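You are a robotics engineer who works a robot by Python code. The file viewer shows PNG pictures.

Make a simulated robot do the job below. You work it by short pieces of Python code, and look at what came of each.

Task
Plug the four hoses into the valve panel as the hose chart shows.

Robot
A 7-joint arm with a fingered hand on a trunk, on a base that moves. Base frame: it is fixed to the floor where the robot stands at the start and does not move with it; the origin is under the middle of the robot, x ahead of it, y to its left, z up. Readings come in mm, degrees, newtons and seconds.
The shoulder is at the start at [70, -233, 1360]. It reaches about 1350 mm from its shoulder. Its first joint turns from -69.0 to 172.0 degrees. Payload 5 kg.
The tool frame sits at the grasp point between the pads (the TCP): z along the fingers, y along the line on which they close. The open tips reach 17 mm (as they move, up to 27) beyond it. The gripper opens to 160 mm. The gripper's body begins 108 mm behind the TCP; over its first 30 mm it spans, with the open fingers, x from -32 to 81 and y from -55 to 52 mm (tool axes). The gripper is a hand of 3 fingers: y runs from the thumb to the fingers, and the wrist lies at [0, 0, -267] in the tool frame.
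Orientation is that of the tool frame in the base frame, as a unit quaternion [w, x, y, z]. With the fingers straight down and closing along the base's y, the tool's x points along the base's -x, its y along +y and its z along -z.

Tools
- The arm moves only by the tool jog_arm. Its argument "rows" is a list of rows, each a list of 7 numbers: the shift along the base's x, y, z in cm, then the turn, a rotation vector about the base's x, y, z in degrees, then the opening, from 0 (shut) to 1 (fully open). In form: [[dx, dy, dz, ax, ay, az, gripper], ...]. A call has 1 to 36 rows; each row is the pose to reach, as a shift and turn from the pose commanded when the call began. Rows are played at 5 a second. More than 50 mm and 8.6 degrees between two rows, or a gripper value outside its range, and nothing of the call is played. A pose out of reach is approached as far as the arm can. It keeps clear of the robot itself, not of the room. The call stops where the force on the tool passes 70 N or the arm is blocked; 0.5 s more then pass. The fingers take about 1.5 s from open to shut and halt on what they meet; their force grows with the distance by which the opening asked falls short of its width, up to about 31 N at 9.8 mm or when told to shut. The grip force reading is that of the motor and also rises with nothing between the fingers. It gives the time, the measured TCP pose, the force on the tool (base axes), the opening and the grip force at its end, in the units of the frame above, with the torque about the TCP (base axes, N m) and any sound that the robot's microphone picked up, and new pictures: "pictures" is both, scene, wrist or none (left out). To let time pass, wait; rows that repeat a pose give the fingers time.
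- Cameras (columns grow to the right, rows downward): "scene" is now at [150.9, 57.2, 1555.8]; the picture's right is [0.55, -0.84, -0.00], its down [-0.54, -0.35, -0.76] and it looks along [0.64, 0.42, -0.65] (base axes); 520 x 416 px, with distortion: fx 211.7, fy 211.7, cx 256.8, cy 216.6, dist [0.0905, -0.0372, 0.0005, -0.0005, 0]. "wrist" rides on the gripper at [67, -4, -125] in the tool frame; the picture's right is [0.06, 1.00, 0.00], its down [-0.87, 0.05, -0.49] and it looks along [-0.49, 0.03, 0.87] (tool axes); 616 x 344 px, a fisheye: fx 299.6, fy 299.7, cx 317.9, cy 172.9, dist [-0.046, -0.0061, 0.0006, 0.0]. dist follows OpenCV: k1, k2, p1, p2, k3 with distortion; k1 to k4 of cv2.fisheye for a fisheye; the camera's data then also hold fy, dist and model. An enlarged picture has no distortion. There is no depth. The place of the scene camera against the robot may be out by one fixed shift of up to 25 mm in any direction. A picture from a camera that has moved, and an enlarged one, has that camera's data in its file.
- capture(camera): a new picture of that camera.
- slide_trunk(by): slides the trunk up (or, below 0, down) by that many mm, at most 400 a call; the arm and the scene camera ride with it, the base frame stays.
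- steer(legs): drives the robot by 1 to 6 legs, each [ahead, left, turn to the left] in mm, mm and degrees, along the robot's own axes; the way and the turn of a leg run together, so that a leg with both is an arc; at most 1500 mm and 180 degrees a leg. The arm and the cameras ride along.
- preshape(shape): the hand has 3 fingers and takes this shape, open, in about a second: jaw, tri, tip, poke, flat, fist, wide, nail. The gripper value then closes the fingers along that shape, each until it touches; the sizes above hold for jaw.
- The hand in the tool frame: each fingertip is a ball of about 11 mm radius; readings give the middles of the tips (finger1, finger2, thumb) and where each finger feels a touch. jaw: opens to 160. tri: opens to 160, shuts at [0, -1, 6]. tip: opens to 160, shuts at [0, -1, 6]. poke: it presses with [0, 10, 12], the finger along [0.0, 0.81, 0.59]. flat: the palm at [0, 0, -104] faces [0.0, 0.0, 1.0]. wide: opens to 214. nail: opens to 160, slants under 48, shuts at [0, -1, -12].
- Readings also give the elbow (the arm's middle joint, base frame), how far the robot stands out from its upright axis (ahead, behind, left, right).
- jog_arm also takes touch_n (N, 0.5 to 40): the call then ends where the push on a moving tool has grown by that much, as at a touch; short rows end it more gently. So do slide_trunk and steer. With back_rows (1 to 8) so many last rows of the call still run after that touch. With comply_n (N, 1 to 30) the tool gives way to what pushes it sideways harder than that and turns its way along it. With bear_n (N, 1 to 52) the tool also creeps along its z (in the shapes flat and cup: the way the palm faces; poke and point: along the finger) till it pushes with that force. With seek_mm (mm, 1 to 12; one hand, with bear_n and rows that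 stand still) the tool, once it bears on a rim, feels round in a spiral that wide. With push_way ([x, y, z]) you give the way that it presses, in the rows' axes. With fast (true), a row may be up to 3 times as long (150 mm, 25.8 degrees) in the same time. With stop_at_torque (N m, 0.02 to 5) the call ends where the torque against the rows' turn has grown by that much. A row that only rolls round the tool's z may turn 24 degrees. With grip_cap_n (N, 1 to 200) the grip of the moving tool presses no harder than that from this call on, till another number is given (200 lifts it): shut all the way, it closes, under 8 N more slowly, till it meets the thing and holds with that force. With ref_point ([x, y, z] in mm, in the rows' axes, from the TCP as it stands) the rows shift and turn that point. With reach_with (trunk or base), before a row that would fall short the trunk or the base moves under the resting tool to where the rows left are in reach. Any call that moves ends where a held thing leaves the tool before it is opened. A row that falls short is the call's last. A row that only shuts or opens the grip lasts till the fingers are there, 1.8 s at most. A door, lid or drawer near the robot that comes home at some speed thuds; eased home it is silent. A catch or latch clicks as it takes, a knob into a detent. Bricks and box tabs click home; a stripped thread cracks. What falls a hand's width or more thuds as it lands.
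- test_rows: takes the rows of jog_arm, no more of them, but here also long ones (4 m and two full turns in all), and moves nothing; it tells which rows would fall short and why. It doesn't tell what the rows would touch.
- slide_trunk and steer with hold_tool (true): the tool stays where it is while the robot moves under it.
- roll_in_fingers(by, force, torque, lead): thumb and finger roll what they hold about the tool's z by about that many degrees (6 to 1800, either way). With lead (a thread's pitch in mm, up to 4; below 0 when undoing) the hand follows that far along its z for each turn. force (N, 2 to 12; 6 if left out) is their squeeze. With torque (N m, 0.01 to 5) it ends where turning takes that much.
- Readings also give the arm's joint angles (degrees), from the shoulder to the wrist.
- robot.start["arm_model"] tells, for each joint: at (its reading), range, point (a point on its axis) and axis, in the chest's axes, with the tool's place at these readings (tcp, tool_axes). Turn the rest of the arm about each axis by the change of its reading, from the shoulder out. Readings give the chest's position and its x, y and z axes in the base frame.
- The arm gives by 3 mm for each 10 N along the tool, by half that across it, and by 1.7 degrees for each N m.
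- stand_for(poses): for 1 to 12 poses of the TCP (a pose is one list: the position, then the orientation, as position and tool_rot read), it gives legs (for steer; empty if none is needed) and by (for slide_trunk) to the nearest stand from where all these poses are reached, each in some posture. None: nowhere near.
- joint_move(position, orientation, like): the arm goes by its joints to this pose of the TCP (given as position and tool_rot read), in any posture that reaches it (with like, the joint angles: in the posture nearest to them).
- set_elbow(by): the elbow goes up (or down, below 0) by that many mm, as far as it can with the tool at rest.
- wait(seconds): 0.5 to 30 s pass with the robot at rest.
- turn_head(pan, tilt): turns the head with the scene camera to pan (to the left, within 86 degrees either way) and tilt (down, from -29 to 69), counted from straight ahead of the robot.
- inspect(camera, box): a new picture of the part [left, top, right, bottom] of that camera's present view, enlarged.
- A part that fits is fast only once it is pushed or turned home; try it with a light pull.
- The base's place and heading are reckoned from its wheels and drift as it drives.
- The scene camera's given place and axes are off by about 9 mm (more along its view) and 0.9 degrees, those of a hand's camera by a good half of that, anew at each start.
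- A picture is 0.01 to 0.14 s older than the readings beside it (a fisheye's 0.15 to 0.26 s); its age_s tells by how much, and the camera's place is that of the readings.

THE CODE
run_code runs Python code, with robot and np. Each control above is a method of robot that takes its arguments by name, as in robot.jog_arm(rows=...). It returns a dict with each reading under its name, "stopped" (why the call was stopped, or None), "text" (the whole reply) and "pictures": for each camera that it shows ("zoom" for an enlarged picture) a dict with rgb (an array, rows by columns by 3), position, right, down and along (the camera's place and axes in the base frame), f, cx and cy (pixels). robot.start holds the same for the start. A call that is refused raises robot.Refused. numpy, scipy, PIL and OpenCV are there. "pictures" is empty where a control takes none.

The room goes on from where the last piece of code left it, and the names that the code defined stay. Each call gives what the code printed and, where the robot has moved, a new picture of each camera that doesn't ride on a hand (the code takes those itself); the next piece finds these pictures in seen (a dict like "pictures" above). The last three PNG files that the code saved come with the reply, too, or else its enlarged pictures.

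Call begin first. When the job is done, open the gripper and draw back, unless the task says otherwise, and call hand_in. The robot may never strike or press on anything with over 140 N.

Request:
begin()

```text
The code runs in /workdir/runs/start0.
time: 0.0
position: [648.9, -156.2, 1394.7]
tool_rot: [-0.001, 0.0, 1.0, 0.001]
force: [-0.3, 0.6, 0.3]
wrist_torque: [0.02, 0.01, -0.03]
grip_width: 159.9
grasp_force: 0.0
shape: jaw
fingertips: [[15.2, 89.6, 7.2], [-14.5, 90.2, 7.1], [-0.4, -91.7, 4.9]]
joint angles: [142.7, 32.2, -113.6, 109.0, -83.7, 42.9, 69.8]
elbow: [380.8, -505.0, 1744.2]
trunk travel left (down, up): [-750.0, 190.0]
robot x, y, heading: [-0.5, 4.4, -0.1]
stands out: [712.0, 280.0, 280.0, 601.0]
chest position: [5.4, -3.9, 1359.0]
chest axes: [[1.0, 0.0, -0.0038], [0.0, 1.0, 0.0034], [0.0038, -0.0034, 1.0]]
head pan, tilt: [33.4, 40.1]
at 0 s; pictures: scene
```

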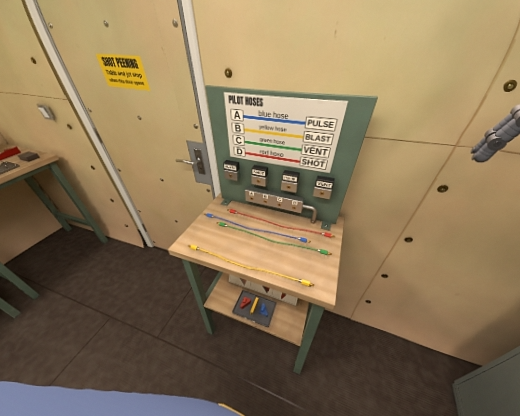

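```python
from PIL import Image
import json
print({k:v for k,v in robot.start.items() if k not in('pictures','text')})
def save(p,name):
    Image.fromarray(p['rgb']).save(name)
def cam(p): return {k:(np.round(v,4).tolist() if not isinstance(v,(str,dict)) else v) for k,v in p.items() if k!='rgb'}
print(cam(robot.start['pictures']['scene']))
for i,b in enumerate([[200,80,380,224],[210,150,345,235],[170,190,345,310]]):
    r=robot.inspect(camera='scene',box=b)
    p=r['pictures']['zoom']; print(cam(p),p['rgb'].shape); save(p,f'z{i}.png')
```

```text
{'stopped': None, 'time': 0.0, 'position': [648.9, -156.2, 1394.7], 'tool_rot': [-0.001, 0.0, 1.0, 0.001], 'force': [-0.3, 0.6, 0.3], 'wrist_torque': [0.02, 0.01, -0.03], 'grip_width': 159.9, 'grasp_force': 0.0, 'shape': 'jaw', 'fingertips': [[15.2, 89.6, 7.2], [-14.5, 90.2, 7.1], [-0.4, -91.7, 4.9]], 'joint angles': [142.7, 32.2, -113.6, 109.0, -83.7, 42.9, 69.8], 'elbow': [380.8, -505.0, 1744.2], 'trunk travel left (down, up)': [-750.0, 190.0], 'robot x, y, heading': [-0.5, 4.4, -0.1], 'stands out': [712.0, 280.0, 280.0, 601.0], 'chest position': [5.4, -3.9, 1359.0], 'chest axes': [[1.0, 0.0, -0.0038], [0.0, 1.0, 0.0034], [0.0038, -0.0034, 1.0]], 'head pan, tilt': [33.4, 40.1], 'arm_model': {'at': [142.7, 32.2, -113.61, 108.98, -83.67, 42.93, 69.8], 'range': [[-66.0, 170.0], [-23.0, 147.0], [-147.0, 147.0], [2.0, 144.0], [-84.0, 84.0], [-115.0, 115.0], [-172.0, 172.0]], 'point': [[64.9, -140.6, 1.3], [64.9, -228.5, 1.6], [150.9, -317.9, 115.6], [374.6, -497.2, 387.2], [576.2, -122.2, 378.0], [636.9, -144.8, 309.5], [637.3, -145.1, 254.5]], 'axis': [[0.0, -1.0, 0.0034], [0.7977, -0.0021, -0.603], [0.5103, -0.5305, 0.6769], [-0.6022, 0.3415, 0.7216], [0.6822, -0.2494, 0.6873], [0.3457, 0.9383, -0.0027], [0.0071, -0.0055, -1.0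]], 'slides': [False, False, False, False, False, False, False], 'tcp': [638.8, -146.3, 42.8], 'tool_axes': [[-1.0, 0.0004, -0.0071], [0.0004, 1.0, -0.0055], [0.0071, -0.0055, -1.0]]}}
{'position': [150.9, 57.2, 1555.8], 'right': [0.55, -0.8352, -0.0049], 'down': [-0.5414, -0.352, -0.7636], 'along': [0.636, 0.4226, -0.6457], 'f': 211.7, 'cx': 256.8, 'cy': 216.6, 'fy': 211.7, 'dist': [0.0905, -0.0372, 0.0005, -0.0005, 0.0], 'model': 'radial', 'age_s': 0.021}
{'position': [150.9, 57.2, 1555.8], 'right': [0.55, -0.8352, -0.0049], 'down': [-0.5414, -0.352, -0.7636], 'along': [0.636, 0.4226, -0.6457], 'f': 623.0, 'cx': 166.0, 'cy': 392.9, 'age_s': 0.021} (417, 520, 3)
{'position': [150.9, 57.2, 1555.8], 'right': [0.55, -0.8352, -0.0049], 'down': [-0.5414, -0.352, -0.7636], 'along': [0.636, 0.4226, -0.6457], 'f': 824.1, 'cx': 181.2, 'cy': 301.3, 'age_s': 0.021} (417, 520, 3)
{'position': [150.9, 57.2, 1555.8], 'right': [0.55, -0.8352, -0.0049], 'down': [-0.5414, -0.352, -0.7636], 'along': [0.636, 0.4226, -0.6457], 'f': 638.7, 'cx': 257.7, 'cy': 110.0, 'age_s': 0.021} (417, 520, 3)
at 0 s; pictures: z0.png, z1.png, z2.png
```

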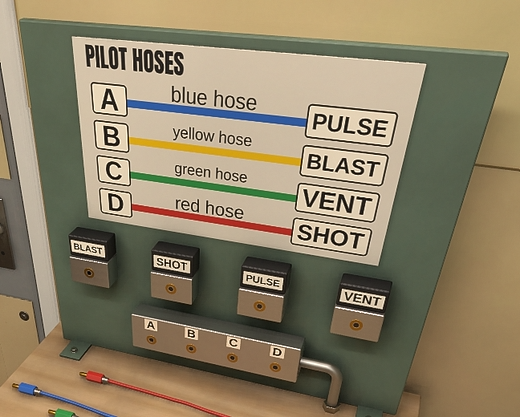

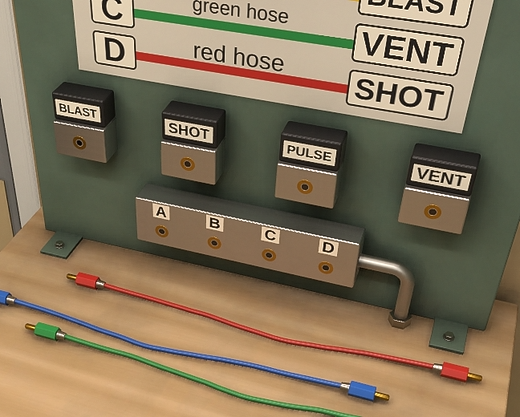

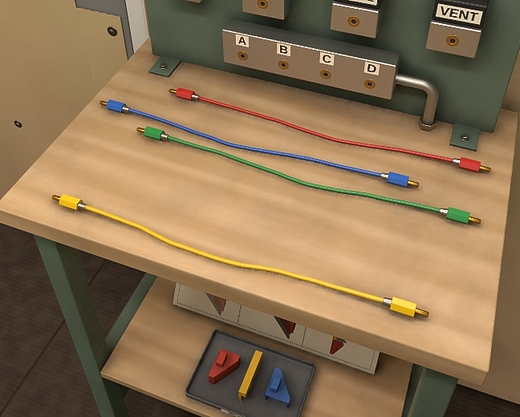

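```python
import cv2
from scipy.spatial.transform import Rotation as Rot
def ray(p,u,v):
    K=np.array([[p['f'],0,p['cx']],[0,p.get('fy',p['f']),p['cy']],[0,0,1.]])
    pt=np.array([[[u,v]]],float)
    if 'dist' in p and p.get('model')=='radial':
        x,y=cv2.undistortPoints(pt,K,np.array(p['dist']))[0,0]
    elif 'dist' in p:
        x,y=cv2.fisheye.undistortPoints(pt,K,np.array(p['dist'],float))[0,0]
    else: x,y=(u-p['cx'])/p['f'],(v-p['cy'])/p.get('fy',p['f'])
    d=x*np.array(p['right'])+y*np.array(p['down'])+np.array(p['along'])
    return np.array(p['position'],float),d/np.linalg.norm(d)
def onz(p,u,v,z):
    o,d=ray(p,u,v); return o+d*(z-o[2])/d[2]
def tri(obs):
    A=np.zeros((3,3));b=np.zeros(3)
    rs=[ray(*o) for o in obs]
    for o,d in rs:
        M=np.eye(3)-np.outer(d,d);A+=M;b+=M@o
    X=np.linalg.solve(A,b)
    return X,[round(float(np.linalg.norm(np.cross(X-o,d))),1) for o,d in rs]
def proj(p,X):
    X=np.atleast_2d(np.array(X,float))-np.array(p['position'])
    Xc=X@np.array([p['right'],p['down'],p['along']]).T
    K=np.array([[p['f'],0,p['cx']],[0,p.get('fy',p['f']),p['cy']],[0,0,1.]])
    z=np.zeros(3)
    if 'dist' in p and p.get('model')=='radial':
        return cv2.projectPoints(Xc,z,z,K,np.array(p['dist']))[0][:,0]
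    elif 'dist' in p:
        return cv2.fisheye.projectPoints(Xc[:,None],z,z,K,np.array(p['dist'],float))[0][:,0]
    return np.c_[Xc[:,0]/Xc[:,2]*K[0,0]+K[0,2],Xc[:,1]/Xc[:,2]*K[1,1]+K[1,2]]
s0=robot.start['pictures']['scene']
for nm,uv in dict(FL=(168,250),FR=(335,303),BR=(344,222),BL=(218,195),footR=(298,372),footL=(211,334)).items():
    print(nm,[onz(s0,*uv,z).round() for z in (0,800,900)])
r=robot.capture(camera='wrist'); w=r['pictures']['wrist']; print(cam(w)); save(w,'w.png')
r=robot.turn_head(pan=-20,tilt=45); save(r['pictures']['scene'],'a.png'); print(r['text'])
r=robot.turn_head(pan=75,tilt=50); save(r['pictures']['scene'],'b.png')
r=robot.turn_head(pan=25,tilt=50)
```

```text
FL [array([ 815., 1512.,    0.]), array([473., 764., 800.]), array([431., 670., 900.])]
FR [array([1162.,   25.,    0.]), array([642.,  42., 800.]), array([577.,  44., 900.])]
BR [array([2125.,  231.,    0.]), array([1110.,  141.,  800.]), array([983., 130., 900.])]
BL [array([1771., 1733.,    0.]), array([938., 871., 800.]), array([834., 763., 900.])]
footR [array([619.,  80.,   0.]), array([378.,  68., 800.]), array([348.,  67., 900.])]
footL [array([486., 658.,   0.]), array([314., 349., 800.]), array([292., 311., 900.])]
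{'position': [581.9, -160.2, 1521.8], 'right': [-0.0608, 0.9982, 0.0005], 'down': [0.8695, 0.0527, 0.4913], 'along': [0.4903, 0.0304, -0.871], 'f': 299.6, 'cx': 317.9, 'cy': 172.9, 'fy': 299.7, 'dist': [-0.046, -0.0061, 0.0006, 0.0], 'model': 'fisheye', 'age_s': 0.179}
time: 1.6
position: [649.3, -156.0, 1394.4]
tool_rot: [-0.001, 0.0, 1.0, 0.001]
force: [-0.2, 0.2, -0.3]
wrist_torque: [0.01, 0.05, 0.02]
grip_width: 159.9
grasp_force: 0.1
shape: jaw
fingertips: [[15.2, 89.6, 7.2], [-14.5, 90.2, 7.1], [-0.4, -91.7, 4.9]]
joint angles: [142.6, 32.2, -113.6, 108.9, -83.6, 42.9, 69.8]
elbow: [383.9, -503.9, 1744.0]
trunk travel left (down, up): [-750.0, 190.0]
robot x, y, heading: [-0.5, 4.4, -0.1]
stands out: [713.0, 280.0, 280.0, 601.0]
chest position: [5.4, -3.9, 1359.0]
chest axes: [[1.0, 0.0, -0.0038], [0.0, 1.0, 0.0035], [0.0038, -0.0035, 1.0]]
head pan, tilt: [-19.9, 45.0]
at 5 s; pictures: scene, w.png, a.png, b.png
```

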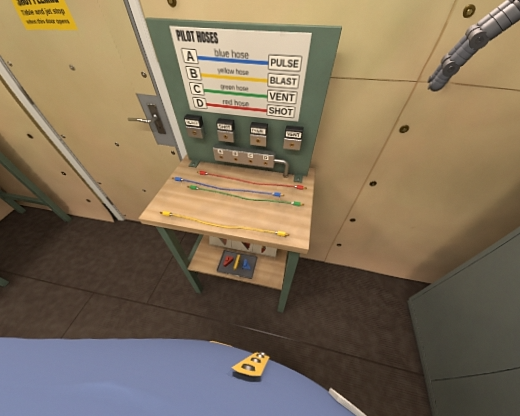

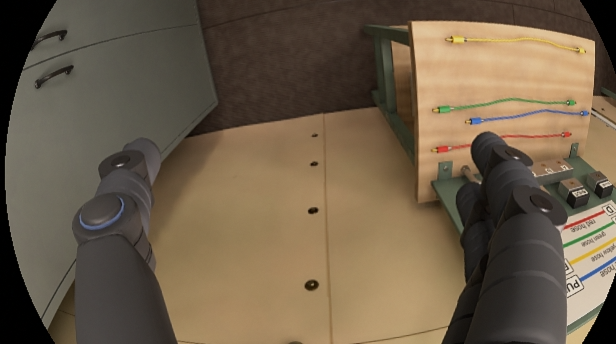

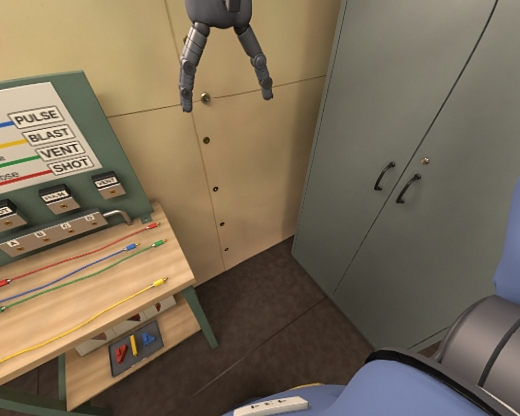

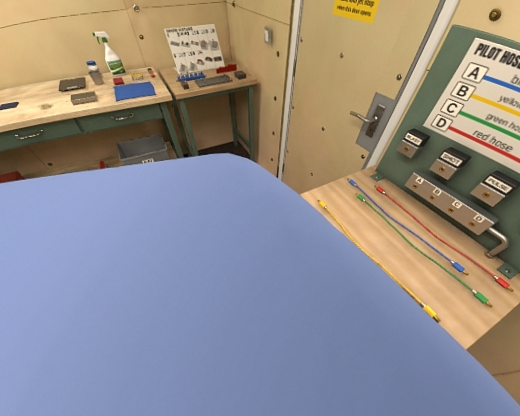

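```python
W=dict(yR=(458,40),yL=(582,51),gR=(446,109),gL=(571,103),bR=(476,121),bL=(586,113),rR=(443,149),rL=(567,134),FR=(412,21),BR=(417,202))
S=dict(yL=(193,247),yR=(306,283),gL=(222,224),gR=(323,251),bL=(210,215),bR=(303,240),rL=(232,211),rR=(326,234),FR=(335,303),BR=(344,218))
for k in W: 
    X,e=tri([(w,*W[k]),(s0,*S[k])]);print(k,X.round(),e)
print(cam(seen['scene']))
```

```text
yR [580. 143. 916.] [2.6, 2.6]
yL [482. 578. 924.] [0.8, 0.8]
gR [742. 142. 918.] [4.6, 4.6]
gL [648. 573. 920.] [1.8, 1.8]
bR [761. 233. 912.] [2.7, 2.7]
bL [658. 653. 932.] [0.6, 0.6]
rR [846. 164. 909.] [6.3, 6.3]
rL [744. 592. 922.] [1.6, 1.6]
FR [562.  37. 917.] [7.9, 7.9]
BR [1010.  135.  896.] [4.6, 4.6]
{'position': [147.6, 37.4, 1537.1], 'right': [0.4217, -0.9067, -0.0047], 'down': [-0.6978, -0.3212, -0.6403], 'along': [0.5791, 0.2733, -0.7681], 'f': 211.7, 'cx': 256.8, 'cy': 216.6, 'fy': 211.7, 'dist': [0.0905, -0.0372, 0.0005, -0.0005, 0.0], 'model': 'radial', 'age_s': 0.035}
at 5 s; pictures: none, as the robot has not moved
```

```python
am=robot.start['arm_model']
Q0=np.array(am['at']);PT=np.array(am['point']);AX=np.array(am['axis']);AX/=np.linalg.norm(AX,axis=1)[:,None];RG=np.array(am['range'])
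T0=np.array(am['tcp']);R0=np.array(am['tool_axes']).T
def fk(q,all=False):
    R=np.eye(3);t=np.zeros(3);pts=[];axs=[]
    for i in range(7):
        pts.append(R@PT[i]+t);axs.append(R@AX[i])
        Ri=Rot.from_rotvec(AX[i]*np.radians(q[i]-Q0[i])).as_matrix()
        t=t+R@(PT[i]-Ri@PT[i]);R=R@Ri
    if all: return R@T0+t,R@R0,np.array(pts),np.array(axs)
    return R@T0+t,R@R0
print(np.round(fk(np.zeros(7),True)[2]),np.round(fk(np.zeros(7),True)[3],2),fk(np.zeros(7)))
r=robot.inspect(camera='scene',box=[170,100,320,220]);z1=r['pictures']['zoom'];save(z1,'z1.png')
r=robot.inspect(camera='wrist',box=[420,0,616,220]);z2=r['pictures']['zoom'];save(z2,'z2.png')
```

```text
[[ 6.500e+01 -1.410e+02  1.000e+00]
 [ 6.500e+01 -2.290e+02  2.000e+00]
 [ 6.500e+01 -2.290e+02 -1.670e+02]
 [ 1.050e+02 -2.300e+02 -5.600e+02]
 [ 6.800e+01 -2.320e+02 -9.840e+02]
 [ 6.900e+01 -2.320e+02 -1.078e+03]
 [ 6.900e+01 -2.320e+02 -1.133e+03]] [[ 0. -1.  0.]
 [-1. -0. -0.]
 [ 0. -0. -1.]
 [ 0. -1.  0.]
 [-1. -0. -0.]
 [ 0. -1.  0.]
 [ 0. -0. -1.]] (array([   69.74377355,  -233.03828634, -1345.14023273]), array([[-1.47972204e-04,  1.00000884e+00,  3.56575452e-03],
       [ 1.00001963e+00,  1.98988574e-04, -3.36171711e-03],
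       [-3.36001557e-03,  3.56217621e-03, -1.00002832e+00]]))
at 5 s; pictures: z1.png, z2.png
```

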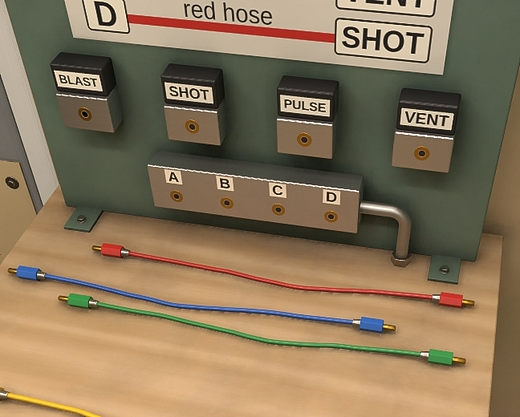

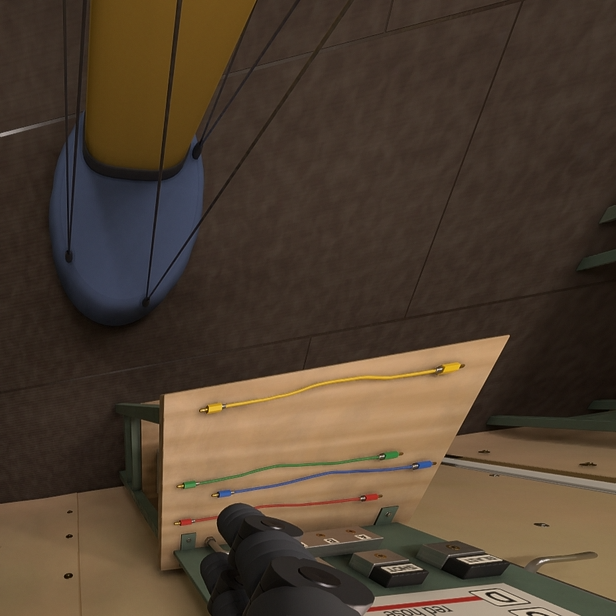

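```python
def Rtool(yaw,tilt):
    # nose heading yaw (deg), fingers leaning toward the nose by tilt from straight down; camera on the nose side
    h=np.array([np.cos(np.radians(yaw)),np.sin(np.radians(yaw)),0]);up=np.array([0,0,1.])
    t=np.radians(tilt)
    z=h*np.sin(t)-up*np.cos(t); x=h*np.cos(t)+up*np.sin(t); y=np.cross(z,x)
    return np.c_[x,y,z]
def margin(q): return np.min(np.minimum(q-RG[:,0],RG[:,1]-q))
MID=RG.mean(1);HALF=(RG[:,1]-RG[:,0])/2
def ik(p,R,q,it=60):
    q=np.array(q,float)
    for k in range(it):
        P,Rc,pts,axs=fk(q,True)
        e=np.r_[(p-P)/300,Rot.from_matrix(R@Rc.T).as_rotvec()]
        J=np.r_[np.cross(axs,P-pts).T/300,axs.T]
        Ji=J.T@np.linalg.inv(J@J.T+1e-3*np.eye(6))
        n=(q-MID)/HALF
        g=-np.sign(n)*np.abs(n)**5*0.25*(k<it-8)
        dq=Ji@e+(np.eye(7)-Ji@J)@g
        dq*=min(1,0.4/max(np.abs(dq).max(),1e-9))
        q=np.clip(q+np.degrees(dq),RG[:,0],RG[:,1])
    P,Rc=fk(q)
    return q,np.linalg.norm(P-p),np.degrees(Rot.from_matrix(R@Rc.T).magnitude())
keys=[('yR',597,12,915,-90),('yL',597,458,915,90),('rR',860,-26,915,-90),('rL',856,414,915,90),('bL',785,492,915,90),('A',880,300,1000,0),('VENT',880,30,1100,0),('BLAST',880,400,1100,0)]
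import time;t=time.time()
for A0,L0,Z in [(0,250,1359),(0,450,1359),(0,450,1540),(150,450,1540),(150,450,1359),(100,350,1540),(-100,450,1540),(100,550,1540)]:
    out=[]
    for nm,a,l,z,yaw in keys:
        q,e,er=ik(np.array([a-A0,l-L0,z-Z]),Rtool(yaw,40),[30,40,0,90,0,-30,-90],40)
        out.append(f"{nm}:{margin(q):.0f}{'!' if e>3 or er>2 else ''}")
    print(A0,L0,Z,out)
print(time.time()-t)
```

```text
0 250 1359 ['yR:0!', 'yL:0!', 'rR:0!', 'rL:0!', 'bL:0!', 'A:17', 'VENT:18', 'BLAST:16']
0 450 1359 ['yR:1', 'yL:0!', 'rR:0!', 'rL:0!', 'bL:0!', 'A:20', 'VENT:21', 'BLAST:17']
0 450 1540 ['yR:0!', 'yL:0!', 'rR:7', 'rL:4', 'bL:1', 'A:36', 'VENT:17', 'BLAST:20']
150 450 1540 ['yR:1', 'yL:0!', 'rR:0', 'rL:0!', 'bL:0!', 'A:25', 'VENT:18', 'BLAST:14']
150 450 1359 ['yR:0!', 'yL:0!', 'rR:0!', 'rL:0!', 'bL:0!', 'A:14', 'VENT:14', 'BLAST:14']
100 350 1540 ['yR:0!', 'yL:1', 'rR:0!', 'rL:1', 'bL:0!', 'A:18', 'VENT:25', 'BLAST:14']
-100 450 1540 ['yR:0!', 'yL:0!', 'rR:20', 'rL:6', 'bL:0', 'A:33', 'VENT:18', 'BLAST:27']
100 550 1540 ['yR:0', 'yL:0!', 'rR:7', 'rL:0!', 'bL:0!', 'A:27', 'VENT:9', 'BLAST:18']
2.6311447620391846
at 5 s; pictures: none, as the robot has not moved
```

```python
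rng=np.random.default_rng(0)
def ikm(p,R,n=8):
    best=[]
    for i in range(n):
        q0=MID+HALF*rng.uniform(-.7,.7,7)
        q,e,er=ik(p,R,q0,50)
        if e<3 and er<2: best.append((margin(q),q))
    best.sort(key=lambda x:-x[0]);return best
for A0,L0,Z in [(0,450,1540),(-150,450,1540),(-150,450,1359)]:
    print(A0,L0,Z)
    for nm,a,l,z,yaw in keys:
        b=ikm(np.array([a-A0,l-L0,z-Z]),Rtool(yaw,40))
        print('  ',nm,[(round(m),q.round().astype(int).tolist()) for m,q in b[:1]+b[-1:]])
```

```text
0 450 1540
   yR [(1, [89, 30, -139, 105, -83, -22, -8]), (1, [89, 30, -139, 105, -83, -22, -8])]
   yL [(26, [37, 41, -61, 107, -58, -12, 132]), (26, [37, 41, -61, 107, -58, -12, 132])]
   rR [(6, [42, 29, -59, 68, 61, -109, 149]), (1, [79, 26, -118, 61, -83, -24, -46])]
   rL [(27, [59, 31, -75, 70, -57, 11, 121]), (24, [57, 30, -71, 69, -60, 9, 119])]
   bL [(28, [54, 30, -73, 82, -56, 1, 128]), (24, [51, 29, -66, 81, -60, -2, 125])]
   A [(39, [77, 38, -103, 101, -44, -47, -133]), (16, [15, -7, -8, 102, 38, -74, 58])]
   VENT [(20, [81, 63, -98, 104, -40, -31, -152]), (0, [25, 26, 6, 100, -83, -63, 172])]
   BLAST [(26, [24, 8, -28, 106, 6, -89, 113]), (26, [27, 8, -36, 104, 48, -89, 79])]
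-150 450 1540
   yR [(0, [19, 22, -16, 91, -34, -115, -140]), (0, [19, 22, -16, 91, -34, -115, -140])]
   yL [(26, [49, 34, -67, 88, -58, -2, 127]), (0, [19, -20, 9, 89, 47, -115, -46])]
   rR [(28, [58, 17, -43, 30, -46, -83, -124]), (16, [72, -7, 101, 26, 51, 40, 62])]
   rL [(25, [71, 10, -96, 27, -55, 38, 112]), (10, [60, -13, 46, 27, 55, -83, -67])]
   bL [(5, [45, -18, 46, 47, -67, -95, 46]), (1, [44, -22, 28, 53, 50, -97, -55])]
   A [(27, [29, 4, -13, 82, -5, -70, 108]), (19, [28, -4, -5, 81, 15, -69, 80])]
   VENT [(26, [34, 3, 21, 84, -26, -79, 95]), (11, [45, -12, 33, 81, 50, -73, 9])]
   BLAST [(32, [84, 24, -99, 81, -52, -36, -132]), (15, [34, -8, -16, 83, 41, -76, 66])]
-150 450 1359
   yR [(1, [106, 27, -140, 98, -83, -7, -23]), (1, [106, 27, -140, 98, -83, -7, -23])]
   yL [(23, [64, 39, -72, 100, -61, 4, 144]), (23, [64, 39, -72, 100, -61, 4, 144])]
   rR [(6, [55, 17, -18, 50, -55, -109, -129]), (5, [85, -18, 103, 52, 48, 36, 45])]
   rL [(20, [79, 21, -87, 49, -64, 28, 121]), (5, [52, -18, 32, 60, 13, -110, -19])]
   bL [(21, [73, 24, -78, 66, -63, 15, 130]), (20, [73, 24, -77, 66, -64, 15, 130])]
   A [(29, [90, 33, -100, 87, -55, -31, -133]), (20, [38, -3, -12, 88, 44, -86, 58])]
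   VENT [(24, [100, 52, -104, 86, -51, -16, -148]), (17, [51, -1, 33, 84, -67, -97, 124])]
   BLAST [(22, [100, 23, -103, 85, -62, -25, -121]), (20, [46, 0, -25, 89, 34, -95, 81])]
at 5 s; pictures: none, as the robot has not moved
```

```python
robot.turn_head(pan=-22,tilt=15)
ims=[]
for sh in ['jaw','tri','tip','nail']:
    robot.preshape(shape=sh)
    for g in [0.25,0.12]:
        r=robot.jog_arm(rows=[[0,0,0,0,0,0,g]]*3)
        print(sh,g,r['grip_width'],r['fingertips'])
    s=robot.capture(camera='scene')['pictures']['scene']
    c=proj(s,np.array(r['position'])+[0,0,70])[0]
    z=robot.inspect(camera='scene',box=[c[0]-55,c[1]-55,c[0]+55,c[1]+55])['pictures']['zoom']['rgb']
    wv=robot.capture(camera='wrist')['pictures']['wrist']['rgb']
    ims.append(np.hstack([cv2.resize(z,(430,344)),wv]))
Image.fromarray(np.vstack(ims)).save('shapes.png')
```

```text
jaw 0.25 39.8 [[14.8, 30.4, 6.3], [-15.2, 30.0, 5.9], [-0.5, -31.8, 5.9]]
jaw 0.12 20.0 [[15.6, 19.5, 6.6], [-15.1, 21.0, 5.9], [0.3, -21.6, 5.5]]
tri 0.25 39.4 [[15.0, 28.8, 5.6], [-15.5, 28.6, 5.7], [0.0, -31.8, 5.1]]
tri 0.12 17.8 [[15.1, 20.0, 7.2], [-14.6, 20.5, 6.5], [-0.3, -22.2, 4.4]]
tip 0.25 40.2 [[14.7, 30.8, 6.0], [-14.6, 29.8, 5.9], [-0.3, -31.7, 4.6]]
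tip 0.12 19.2 [[15.0, 20.1, 5.6], [-15.1, 20.6, 5.7], [-0.5, -22.9, 5.1]]
nail 0.25 40.0 [[15.2, 31.2, -12.2], [-15.0, 30.9, -11.7], [0.1, -31.9, -13.6]]
nail 0.12 19.0 [[14.9, 20.2, -9.9], [-15.3, 20.1, -10.8], [0.3, -21.7, -12.4]]
at 29 s; pictures: scene, shapes.png
```

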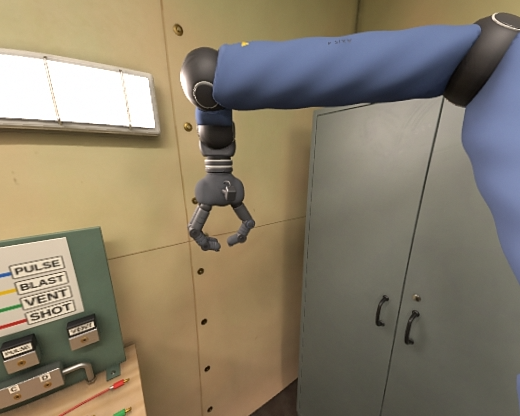

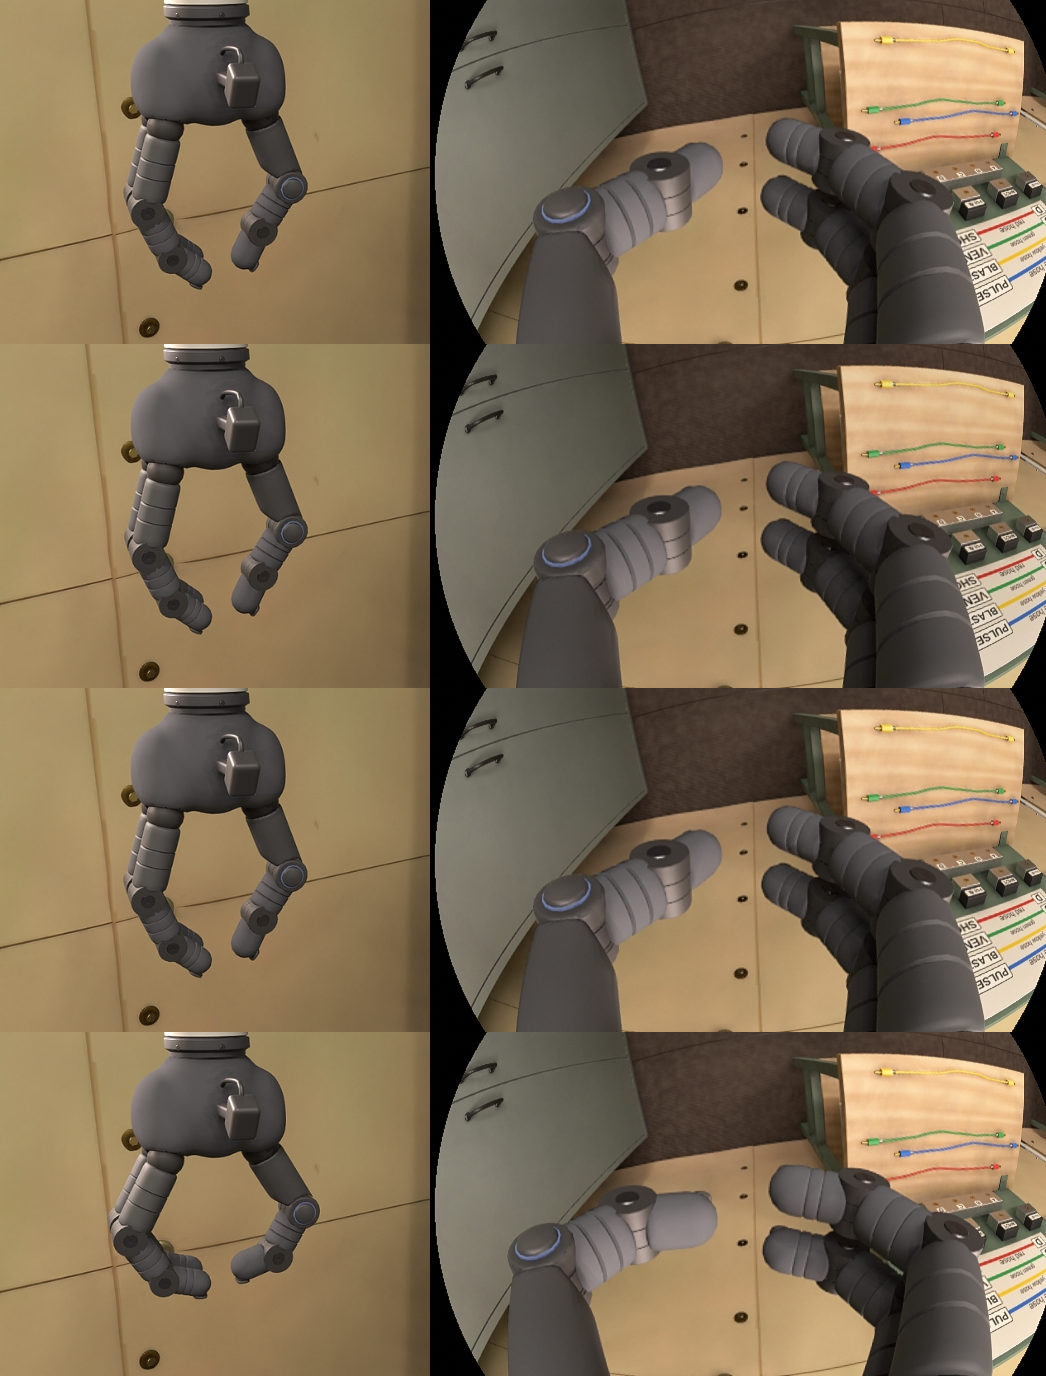

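```python
robot.preshape(shape='jaw')
robot.turn_head(pan=0,tilt=45)
r=robot.steer(legs=[[0,0,12.8],[0,400,0]])
print(r['text'])
```

```text
time: 35.1
position: [577.2, 384.4, 1396.9]
tool_rot: [-0.002, -0.111, 0.994, 0.002]
force: [0.4, -0.4, 0.0]
wrist_torque: [0.03, 0.04, -0.02]
grip_width: 160.0
grasp_force: 0.1
shape: jaw
fingertips: [[14.5, 89.7, 7.5], [-15.4, 90.4, 7.3], [-0.2, -91.8, 4.9]]
joint angles: [142.8, 32.4, -113.5, 109.1, -83.8, 43.1, 69.8]
elbow: [390.7, -9.9, 1745.0]
trunk travel left (down, up): [-750.0, 190.0]
robot x, y, heading: [-89.8, 398.8, 12.6]
stands out: [711.0, 280.0, 280.0, 605.0]
chest position: [-82.6, 390.9, 1358.9]
chest axes: [[0.9751, 0.2217, -0.0037], [-0.2217, 0.9751, 0.0048], [0.0047, -0.0039, 1.0]]
head pan, tilt: [0.0, 44.9]
at 35 s; pictures: scene
```

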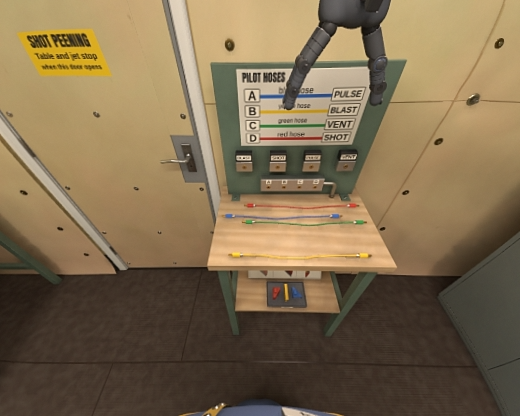

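```python
HB=12.8
def Rz(d): return Rot.from_euler('z',d,degrees=True).as_matrix()
B=Rz(HB)
def q2R(q): return Rot.from_quat([q[1],q[2],q[3],q[0]]).as_matrix()
def R2q(R):
    x,y,z,w_=Rot.from_matrix(R).as_quat();return [w_,x,y,z]
last=r; G=1.0
def upd(r):
    global last
    if 'position' in r: last=r
    return r
def pose(): return np.array(last['position'],float),q2R(last['tool_rot'])
def brief(r,tag=''):
    print(tag,'t',r['time'],'pos(b)',(B.T@np.array(r['position'])).round(1),'F(b)',(B.T@np.array(r['force'])).round(1),'T(b)',(B.T@np.array(r['wrist_torque'])).round(2),'w',r['grip_width'],'gf',r['grasp_force'],'q',np.round(r['joint angles']).astype(int).tolist(),'STOP:',r['stopped'],{k:r[k] for k in r if 'sound' in k or 'touch' in k or 'feel' in k})
def mkrows(dp,rv,g,step=35,astep=7,n=None):
    if n is None: n=max(1,int(np.ceil(max(np.linalg.norm(dp)/step,np.linalg.norm(rv)/astep))))
    return [[*(np.array(dp)*k/n/10),*(np.array(rv)*k/n),g] for k in range(1,n+1)]
def goto(p,R=None,g=None,step=35,astep=7,test=True,**kw):
    # p,R in the bench-aligned axes
    global G
    if g is not None: G=g
    P,Rc=pose()
    dp=B@np.array(p,float)-P
    rv=np.zeros(3) if R is None else Rot.from_matrix(B@R@Rc.T).as_rotvec(degrees=True)
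    rows=mkrows(dp,rv,G,step,astep)
    assert len(rows)<=36,len(rows)
    return upd(robot.jog_arm(rows=rows,**kw))
def rel(d,rv=(0,0,0),g=None,step=35,astep=7,hold=0,**kw):
    global G
    if g is not None: G=g
    rows=mkrows(B@np.array(d,float),B@np.array(rv,float),G,step,astep)
    rows+= [rows[-1]]*hold
    return upd(robot.jog_arm(rows=rows,**kw))
def tst(p,R):
    P,Rc=pose()
    rows=mkrows(B@np.array(p,float)-P,Rot.from_matrix(B@R@Rc.T).as_rotvec(degrees=True),G,60,12)
    return robot.test_rows(rows=rows)
def cap(c='wrist',name=None):
    p=robot.capture(camera=c)['pictures'][c]
    if name: save(p,name)
    return p
def zoom(box,c='wrist',name=None):
    p=robot.inspect(camera=c,box=[float(x) for x in box])['pictures']['zoom']
    if name: save(p,name)
    return p
def Rback(yaw,tilt):
    # like Rtool but the camera on the hose side
    return Rtool(yaw,tilt)@Rz(180)
print(tst([700,230,1120],Rback(0,25)))
```

```text
{'stopped': None, 'text': 'every row is in reach\nfingertips at the last pose, as now bent (base frame): [[601.0, 468.0, 1107.0], [628.0, 474.0, 1120.0], [654.0, 293.0, 1116.0]]', 'every row is in reach': '', 'fingertips at the last pose, as now bent (base frame)': [[601.0, 468.0, 1107.0], [628.0, 474.0, 1120.0], [654.0, 293.0, 1116.0]], 'pictures': {}}
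at 35 s; pictures: scene
```

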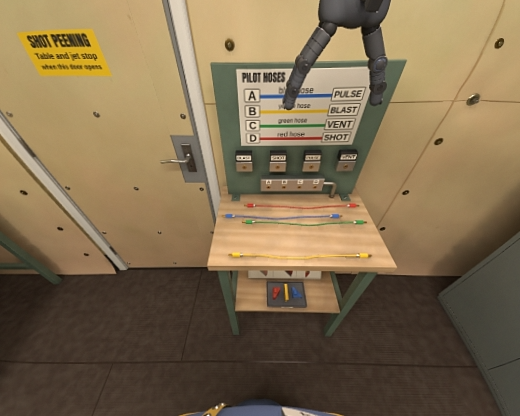

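```python
brief(goto([700,230,1120],Rback(0,10)))
w1=cap('wrist','w1.png')
brief(goto([720,230,1060],Rback(0,30)))
w2=cap('wrist','w2.png')
```

```text
t 38.0 pos(b) [ 701.7  232.7 1120.9] F(b) [-0.5  0.  -0.1] T(b) [ 0.02  0.01 -0.02] w 160.0 gf 0.0 q [128, 35, -125, 121, -63, 9, 82] STOP: None {}
 t 39.2 pos(b) [ 719.2  230.1 1060.2] F(b) [0.9 0.6 0.2] T(b) [-0.02  0.03  0.01] w 160.0 gf 0.1 q [120, 37, -125, 130, -62, -21, 87] STOP: None {}
at 39 s; pictures: scene, w1.png, w2.png
```

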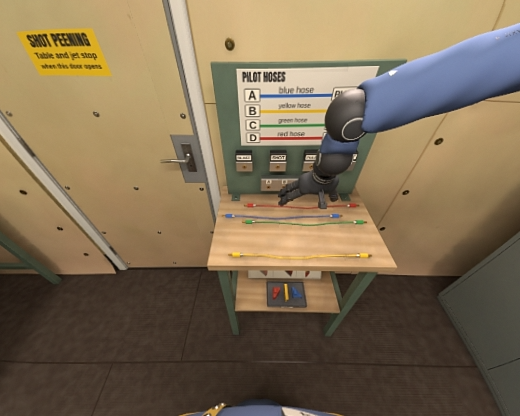

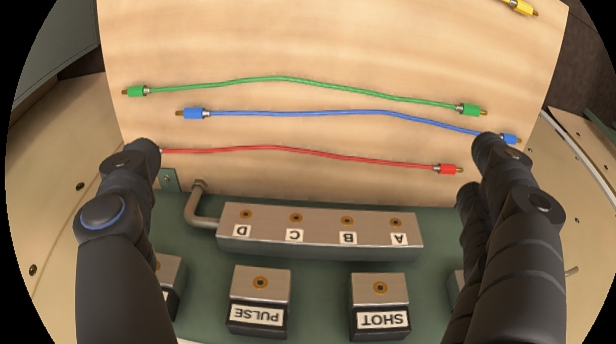

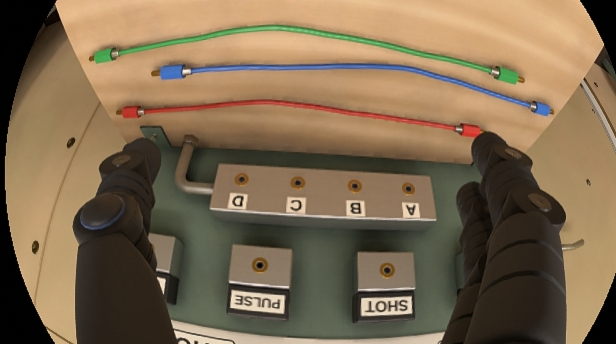

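```python
a=dict(D=(246,214),C=(296,217),B=(347,220),A=(396,222),PULSE=(260,282),SHOT=(380,287),bR=(193,113),gL=(471,109),rL=(449,169),gR=(136,91))
b=dict(D=(241,179),C=(298,183),B=(355,186),A=(408,189),PULSE=(260,265),SHOT=(387,270),bR=(172,72),gL=(509,76),rL=(471,131),gR=(104,55))
for k in a:
    X,e=tri([(w1,*a[k]),(w2,*b[k])]);print(k,(B.T@X).round(),e)
z=zoom([200,150,330,320],name='z1.png');print(cam(z))
z=zoom([135,35,215,110],name='z2.png');print(cam(z))
print(cam(w2))
```

```text
D [935. 139. 950.] [1.3, 1.3]
C [931. 213. 953.] [0.1, 0.1]
B [934. 286. 951.] [0.1, 0.1]
A [936. 359. 950.] [0.2, 0.2]
PULSE [ 930.  176. 1062.] [0.2, 0.2]
SHOT [ 932.  321. 1061.] [0.5, 0.5]
bR [808.  57. 883.] [1.1, 1.1]
gL [768. 451. 887.] [1.8, 1.8]
rL [887. 455. 877.] [0.2, 0.2]
gR [767. -34. 885.] [1.9, 1.9]
{'position': [534.0, 353.3, 1136.1], 'right': [-0.2733, 0.9613, -0.0338], 'down': [0.4887, 0.169, 0.856], 'along': [0.8286, 0.2173, -0.516], 'f': 926.9, 'cx': 503.8, 'cy': 75.2, 'age_s': 0.183}
{'position': [534.0, 353.3, 1136.1], 'right': [-0.2733, 0.9613, -0.0338], 'down': [0.4887, 0.169, 0.856], 'along': [0.8286, 0.2173, -0.516], 'f': 1407.4, 'cx': 1131.7, 'cy': 892.0, 'age_s': 0.183}
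{'position': [534.0, 353.3, 1136.1], 'right': [-0.2733, 0.9613, -0.0338], 'down': [0.4887, 0.169, 0.856], 'along': [0.8286, 0.2173, -0.516], 'f': 299.6, 'cx': 317.9, 'cy': 172.9, 'fy': 299.7, 'dist': [-0.046, -0.0061, 0.0006, 0.0], 'model': 'fisheye', 'age_s': 0.183}
at 39 s; pictures: z1.png, z2.png
```

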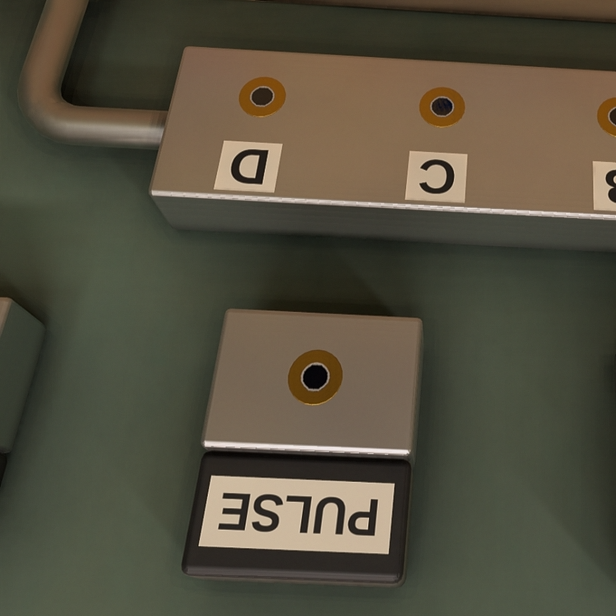

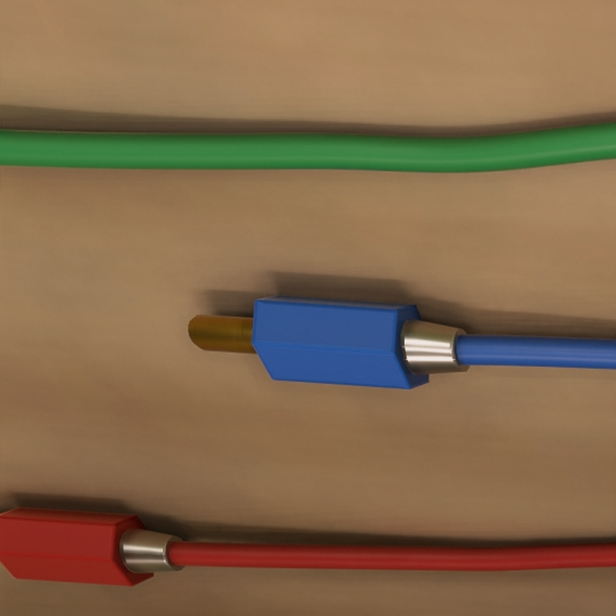

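```python
PORT=dict(D=[933,139,951],C=[933,213,951],B=[933,286,951],A=[933,359,951],VENT=[931,31,1062],PULSE=[931,176,1062],SHOT=[931,321,1062],BLAST=[931,466,1062])
def ring(p):
    im=p['rgb'];hsv=cv2.cvtColor(cv2.GaussianBlur(im,(5,5),0),cv2.COLOR_RGB2HSV)
    m=((hsv[...,1]>160)&(hsv[...,0]>12)&(hsv[...,0]<28)&(hsv[...,2]>45)).astype(np.uint8)
    cs,_=cv2.findContours(m,cv2.RETR_EXTERNAL,cv2.CHAIN_APPROX_NONE)
    best=None
    for c in cs:
        if len(c)<60: continue
        e=cv2.fitEllipse(c);ar=np.pi*e[1][0]*e[1][1]/4
        if abs(cv2.contourArea(c)/ar-1)<0.025 and m[int(np.clip(e[0][1],0,m.shape[0]-1)),int(np.clip(e[0][0],0,m.shape[1]-1))]==0:
            if best is None or ar>best[0]: best=(ar,e)
    return None if best is None else best[1]
OBS=[]
def look_ports(tag):
    wv=cap('wrist');P,Rc=pose();got=[]
    for k,X in PORT.items():
        Xw=B@np.array(X,float)
        if (Xw-wv['position'])@wv['along']<30: continue
        u,v=proj(wv,Xw)[0]
        h=max(26,299*22/np.linalg.norm(Xw-wv['position']))
        if not(40<u<576 and 15<v<329): continue
        z=zoom([max(0,u-h),max(0,v-h),min(616,u+h),min(344,v+h)])
        e=ring(z)
        if e is None: continue
        d=np.array([(e[0][0]-z['cx'])/z['f'],(e[0][1]-z['cy'])/z['f'],1.])
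        OBS.append(dict(k=k,tag=tag,d=d,pos=np.array(z['position']),Rc=np.array([z['right'],z['down'],z['along']]).T,P=P,R=Rc,size=max(e[1])/z['f']))
        got.append(k)
    print(tag,got);return wv
look_ports('v0')
for i,(p,R) in enumerate([([790,230,1040],Rback(0,35)),([780,380,1060],Rback(0,25)),([760,400,1080],Rback(-30,30)),([780,90,1060],Rback(0,25)),([760,60,1080],Rback(30,30)),([820,250,1080],Rback(0,8))]):
    brief(goto(p,R));upd(robot.wait(seconds=0.5));wv=look_ports(f'v{i+1}')
save(wv,'w1.png')
```

```text
v0 ['D', 'C', 'B', 'A', 'PULSE', 'SHOT']
 t 40.9 pos(b) [ 789.6  231.4 1037.8] F(b) [ 0.1 -0.1  0. ] T(b) [-0.01 -0.02 -0.01] w 160.0 gf 0.1 q [116, 36, -126, 123, -58, -28, 81] STOP: None {}
v1 ['D', 'C', 'B', 'A', 'PULSE', 'SHOT']
 t 43.0 pos(b) [ 779.9  378.9 1060.9] F(b) [ 1.  -0.4  0. ] T(b) [ 0.02 -0.04  0.01] w 160.0 gf 0.1 q [116, 21, -119, 115, -63, -12, 91] STOP: None {}
v2 ['C', 'B', 'A', 'VENT', 'SHOT', 'BLAST']
 t 45.0 pos(b) [ 759.7  400.6 1079.9] F(b) [ 0.2 -0.3 -0.4] T(b) [-0.04 -0.04 -0.02] w 160.0 gf 0.0 q [120, 7, -122, 112, -73, -5, 130] STOP: None {}
v3 ['D', 'C', 'B', 'A', 'VENT', 'PULSE', 'SHOT']
 t 47.7 pos(b) [ 779.6   87.3 1060.4] F(b) [-0.3 -0.2 -1.2] T(b) [-0.   -0.01 -0.02] w 160.0 gf 0.0 q [118, 52, -123, 119, -62, -13, 63] STOP: None {}
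v4 ['D', 'C', 'B', 'VENT', 'PULSE']
 t 49.5 pos(b) [ 761.    61.5 1078.5] F(b) [-0.6 -0.2 -0.1] T(b) [-0.02 -0.01  0.01] w 160.0 gf 0.0 q [119, 65, -122, 120, -52, -5, 22] STOP: None {}
v5 ['D', 'C', 'B', 'A', 'VENT', 'PULSE', 'SHOT', 'BLAST']
 t 51.8 pos(b) [ 819.4  248.  1081.7] F(b) [ 0.4 -0.5  0.1] T(b) [ 0.01 -0.02  0.01] w 160.0 gf 0.0 q [115, 31, -118, 102, -69, 10, 69] STOP: None {}
v6 ['D', 'C', 'B', 'A', 'PULSE', 'SHOT']
at 52 s; pictures: scene, w1.png
```

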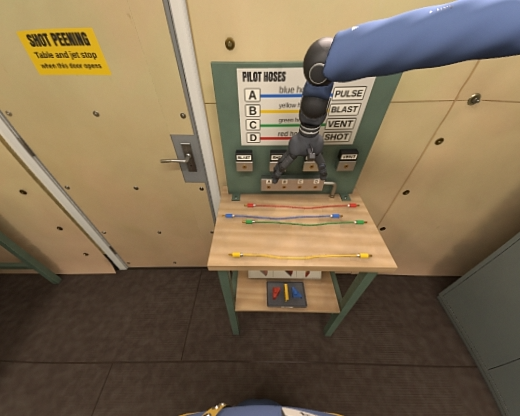

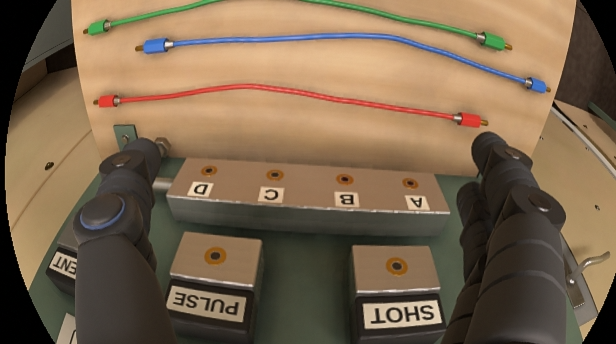

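```python
from scipy.optimize import least_squares
KS=list(PORT)
def resid(x,obs,prior=True):
    dr=Rot.from_rotvec(x[:3],degrees=True).as_matrix();dt=x[3:6];out=[]
    for o in obs:
        X=B@x[6+3*KS.index(o['k']):][:3]
        Rc=o['Rc']@dr;c=o['pos']+o['Rc']@dt
        d=Rc@o['d'];d/=np.linalg.norm(d)
        v=X-c;out.append(v-(v@d)*d)
    out=np.concatenate(out)
    return np.r_[out,x[:3]/0.5*.5,x[3:6]/4*.5] if prior else out
x0=np.r_[np.zeros(6),np.array([PORT[k] for k in KS],float).ravel()]
def fit(obs):
    s=least_squares(resid,x0,args=(obs,),loss='soft_l1',f_scale=1.0);return s.x
x=fit(OBS);e=np.linalg.norm(resid(x,OBS,False).reshape(-1,3),axis=1)
print([(o['tag'],o['k'],round(v,1)) for o,v in zip(OBS,e) if v>2.5])
OBS=[o for o,v in zip(OBS,e) if v<5]
x=fit(OBS);e=np.linalg.norm(resid(x,OBS,False).reshape(-1,3),axis=1)
print(x[:6].round(2),np.sqrt((e**2).mean()))
for i,k in enumerate(KS): print(k,x[6+3*i:9+3*i].round(1))
for t in sorted(set(o['tag'] for o in OBS)):
    rs=resid(x,[o for o in OBS if o['tag']==t],False).reshape(-1,3);print(t,rs.mean(0).round(1),rs.std(0).round(2))
for o in OBS[::6]: print((o['R'].T@(o['pos']-o['P'])).round(1),Rot.from_matrix(o['R'].T@o['Rc']).as_rotvec(degrees=True).round(2))
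```

```text
[('v3', 'D', np.float64(54.0)), ('v5', 'B', np.float64(56.2)), ('v5', 'A', np.float64(50.2))]
[ 0.41 -0.13 -0.12  1.97  2.77  3.88] 0.563969095993839
D [922.2 144.2 957.5]
C [922.8 214.5 957.2]
B [923.4 284.6 956.9]
A [923.6 354.8 956.7]
VENT [ 922.7   39.5 1063.1]
PULSE [ 922.8  179.7 1062.8]
SHOT [ 924.1  320.  1062.2]
BLAST [ 925.3  460.2 1061.7]
v0 [-0.   0.1 -0.1] [0.08 0.26 0.14]
v1 [0.3 0.1 0.8] [0.11 0.08 0.06]
v2 [-0.3 -0.3 -0.3] [0.1  0.16 0.31]
v3 [-0.   0.2 -0.2] [0.24 0.15 0.28]
v4 [-0.1 -0.4 -0.6] [0.07 0.26 0.18]
v5 [-0.1  0.1  0.1] [0.13 0.06 0.23]
v6 [0.2 0.1 0.3] [0.08 0.17 0.06]
[  67.1   -4.3 -125.4] [-23.57 -22.08  84.28]
[  66.7   -4.8 -124.6] [-23.63 -22.18  84.35]
[  66.6   -3.9 -124.6] [-23.54 -21.86  84.39]
[  66.4   -6.2 -125.1] [-23.62 -22.07  84.38]
[  64.3   -5.1 -124.5] [-23.45 -22.06  84.4 ]
[  65.9   -5.5 -125.8] [-23.53 -22.16  84.34]
[  68.4   -4.7 -126.8] [-23.51 -22.09  84.23]
at 52 s; pictures: none, as the robot has not moved
```

```python
CAL=x[:6].copy()
PORT={k:x[6+3*i:9+3*i].copy() for i,k in enumerate(KS)}
CT=np.mean([o['R'].T@(o['pos']-o['P']) for o in OBS],0);CR=Rot.from_matrix([o['R'].T@o['Rc'] for o in OBS]).mean().as_matrix()
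O2=[dict(o,pos=o['P']+o['R']@CT,Rc=o['R']@CR) for o in OBS]
x2=fit(O2);print('with TCP poses rms',np.sqrt((np.linalg.norm(resid(x2,O2,False).reshape(-1,3),axis=1)**2).mean()),CT)
def fix(p):
    # corrected camera, in bench axes
    q=dict(p);Rc=np.array([p['right'],p['down'],p['along']]).T
    q['raw']=(np.array(p['position']),Rc)
    q['position']=B.T@(np.array(p['position'])+Rc@CAL[3:])
    Rc=B.T@Rc@Rot.from_rotvec(CAL[:3],degrees=True).as_matrix()
    q['right'],q['down'],q['along']=Rc.T
    return q
def tcp_of(p):
    c,Rc=p['raw'];R=Rc@CR.T
    return B.T@(c-R@CT),B.T@R
def wcap(name=None): return fix(cap('wrist',name))
def wzoom(X,rad,name=None,wv=None):
    wv=wv or wcap()
    u,v=proj(wv,X)[0];h=max(20,300*rad/np.linalg.norm(np.array(X)-wv['position']))
    return fix(zoom([max(0,u-h),max(0,v-h),min(616,u+h),min(344,v+h)],name=name))
brief(goto([770,440,965],Rback(0,0)));upd(robot.wait(seconds=0.5))
wa=wcap('w1.png');za=wzoom([762,448,893],42,'z1.png',wa)
brief(goto([715,440,965],Rback(0,25)));upd(robot.wait(seconds=0.5))
wb=wcap();zb=wzoom([762,448,893],42,'z2.png',wb)
print(tcp_of(wb))
```

```text
with TCP poses rms 0.7731086967323757 [  66.54047111   -4.93756212 -125.26924776]
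 t 54.2 pos(b) [768.9 439.4 968.2] F(b) [-0.3  0.2  0. ] T(b) [0.   0.02 0.  ] w 160.0 gf 0.1 q [104, 13, -116, 95, -68, 12, 81] STOP: None {}
 t 55.9 pos(b) [716.3 441.2 964. ] F(b) [ 0.2 -0.2 -1.1] T(b) [-0.01  0.02  0.02] w 160.0 gf 0.1 q [107, 13, -118, 117, -66, -21, 102] STOP: None {}
(array([716.7153821 , 440.56881671, 964.34230481]), array([[-9.03412304e-01,  4.45013506e-03,  4.28578855e-01],
       [ 4.39850649e-03,  1.00000634e+00, -1.13978758e-03],
       [-4.28644632e-01,  8.27089797e-04, -9.03525780e-01]]))
at 56 s; pictures: scene, w1.png, z1.png, z2.png
```

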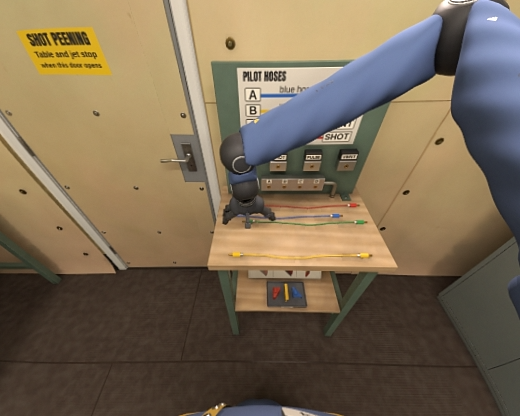

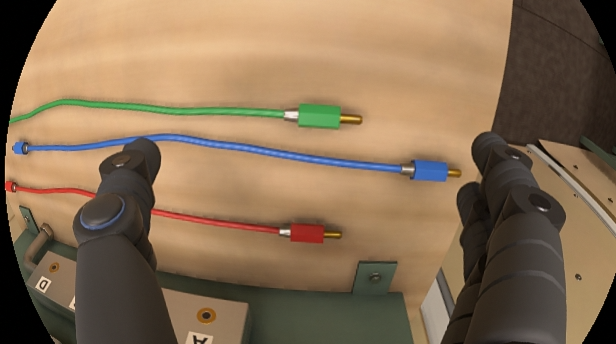

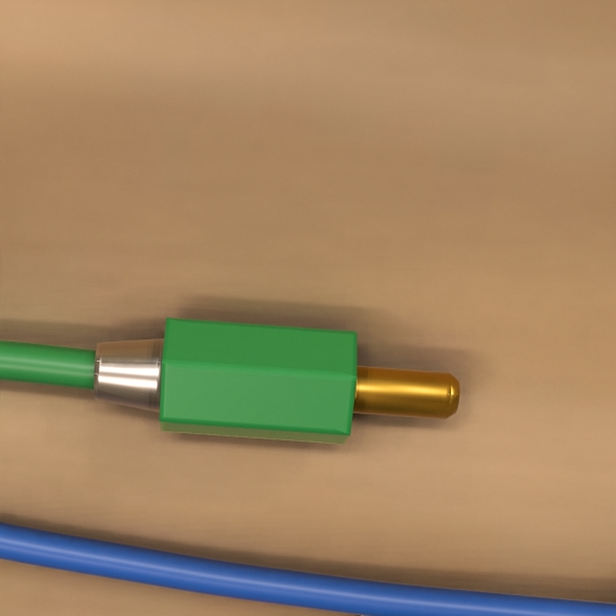

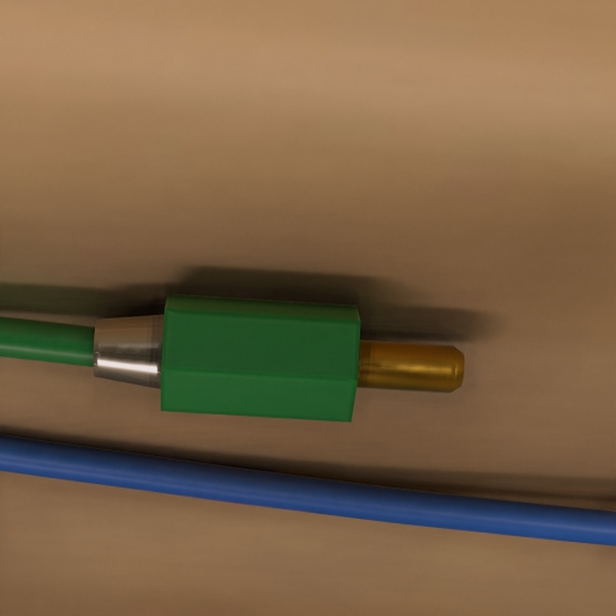

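```python
pts=dict(tip=((460,396),(464,368)),ferr_end=((96,365),(95,347)),topnear_rear=((162,363),(163,367)),topnear_front=((356,374),(359,377)),topfar_rear=((161,420),(162,410)),topfar_front=((351,435),(352,421)),sidenear_rear=((166,319),(164,309)),sidenear_front=((357,333),(360,321)))
XX={}
for k,(a,b) in pts.items():
    X,e=tri([(za,*a),(zb,*b)]);XX[k]=X;print(k,X.round(1),e)
d=(XX['tip']-za['position'])@za['along'];print('mm/px',d/za['f'])
```

```text
tip [770.7 472.7 891.4] [0.1, 0.1]
ferr_end [769.2 417.7 892.8] [0.0, 0.0]
topnear_rear [766.3 428.  898.8] [0.1, 0.1]
topnear_front [766.  456.2 898.9] [0.1, 0.1]
topfar_rear [774.7 428.  899.5] [0.1, 0.1]
topfar_front [775.2 456.3 899.1] [0.0, 0.0]
sidenear_rear [761.9 427.8 891.6] [0.1, 0.1]
sidenear_front [762.  456.2 891.6] [0.1, 0.1]
mm/px 0.15177631688313162
at 56 s; pictures: none, as the robot has not moved
```

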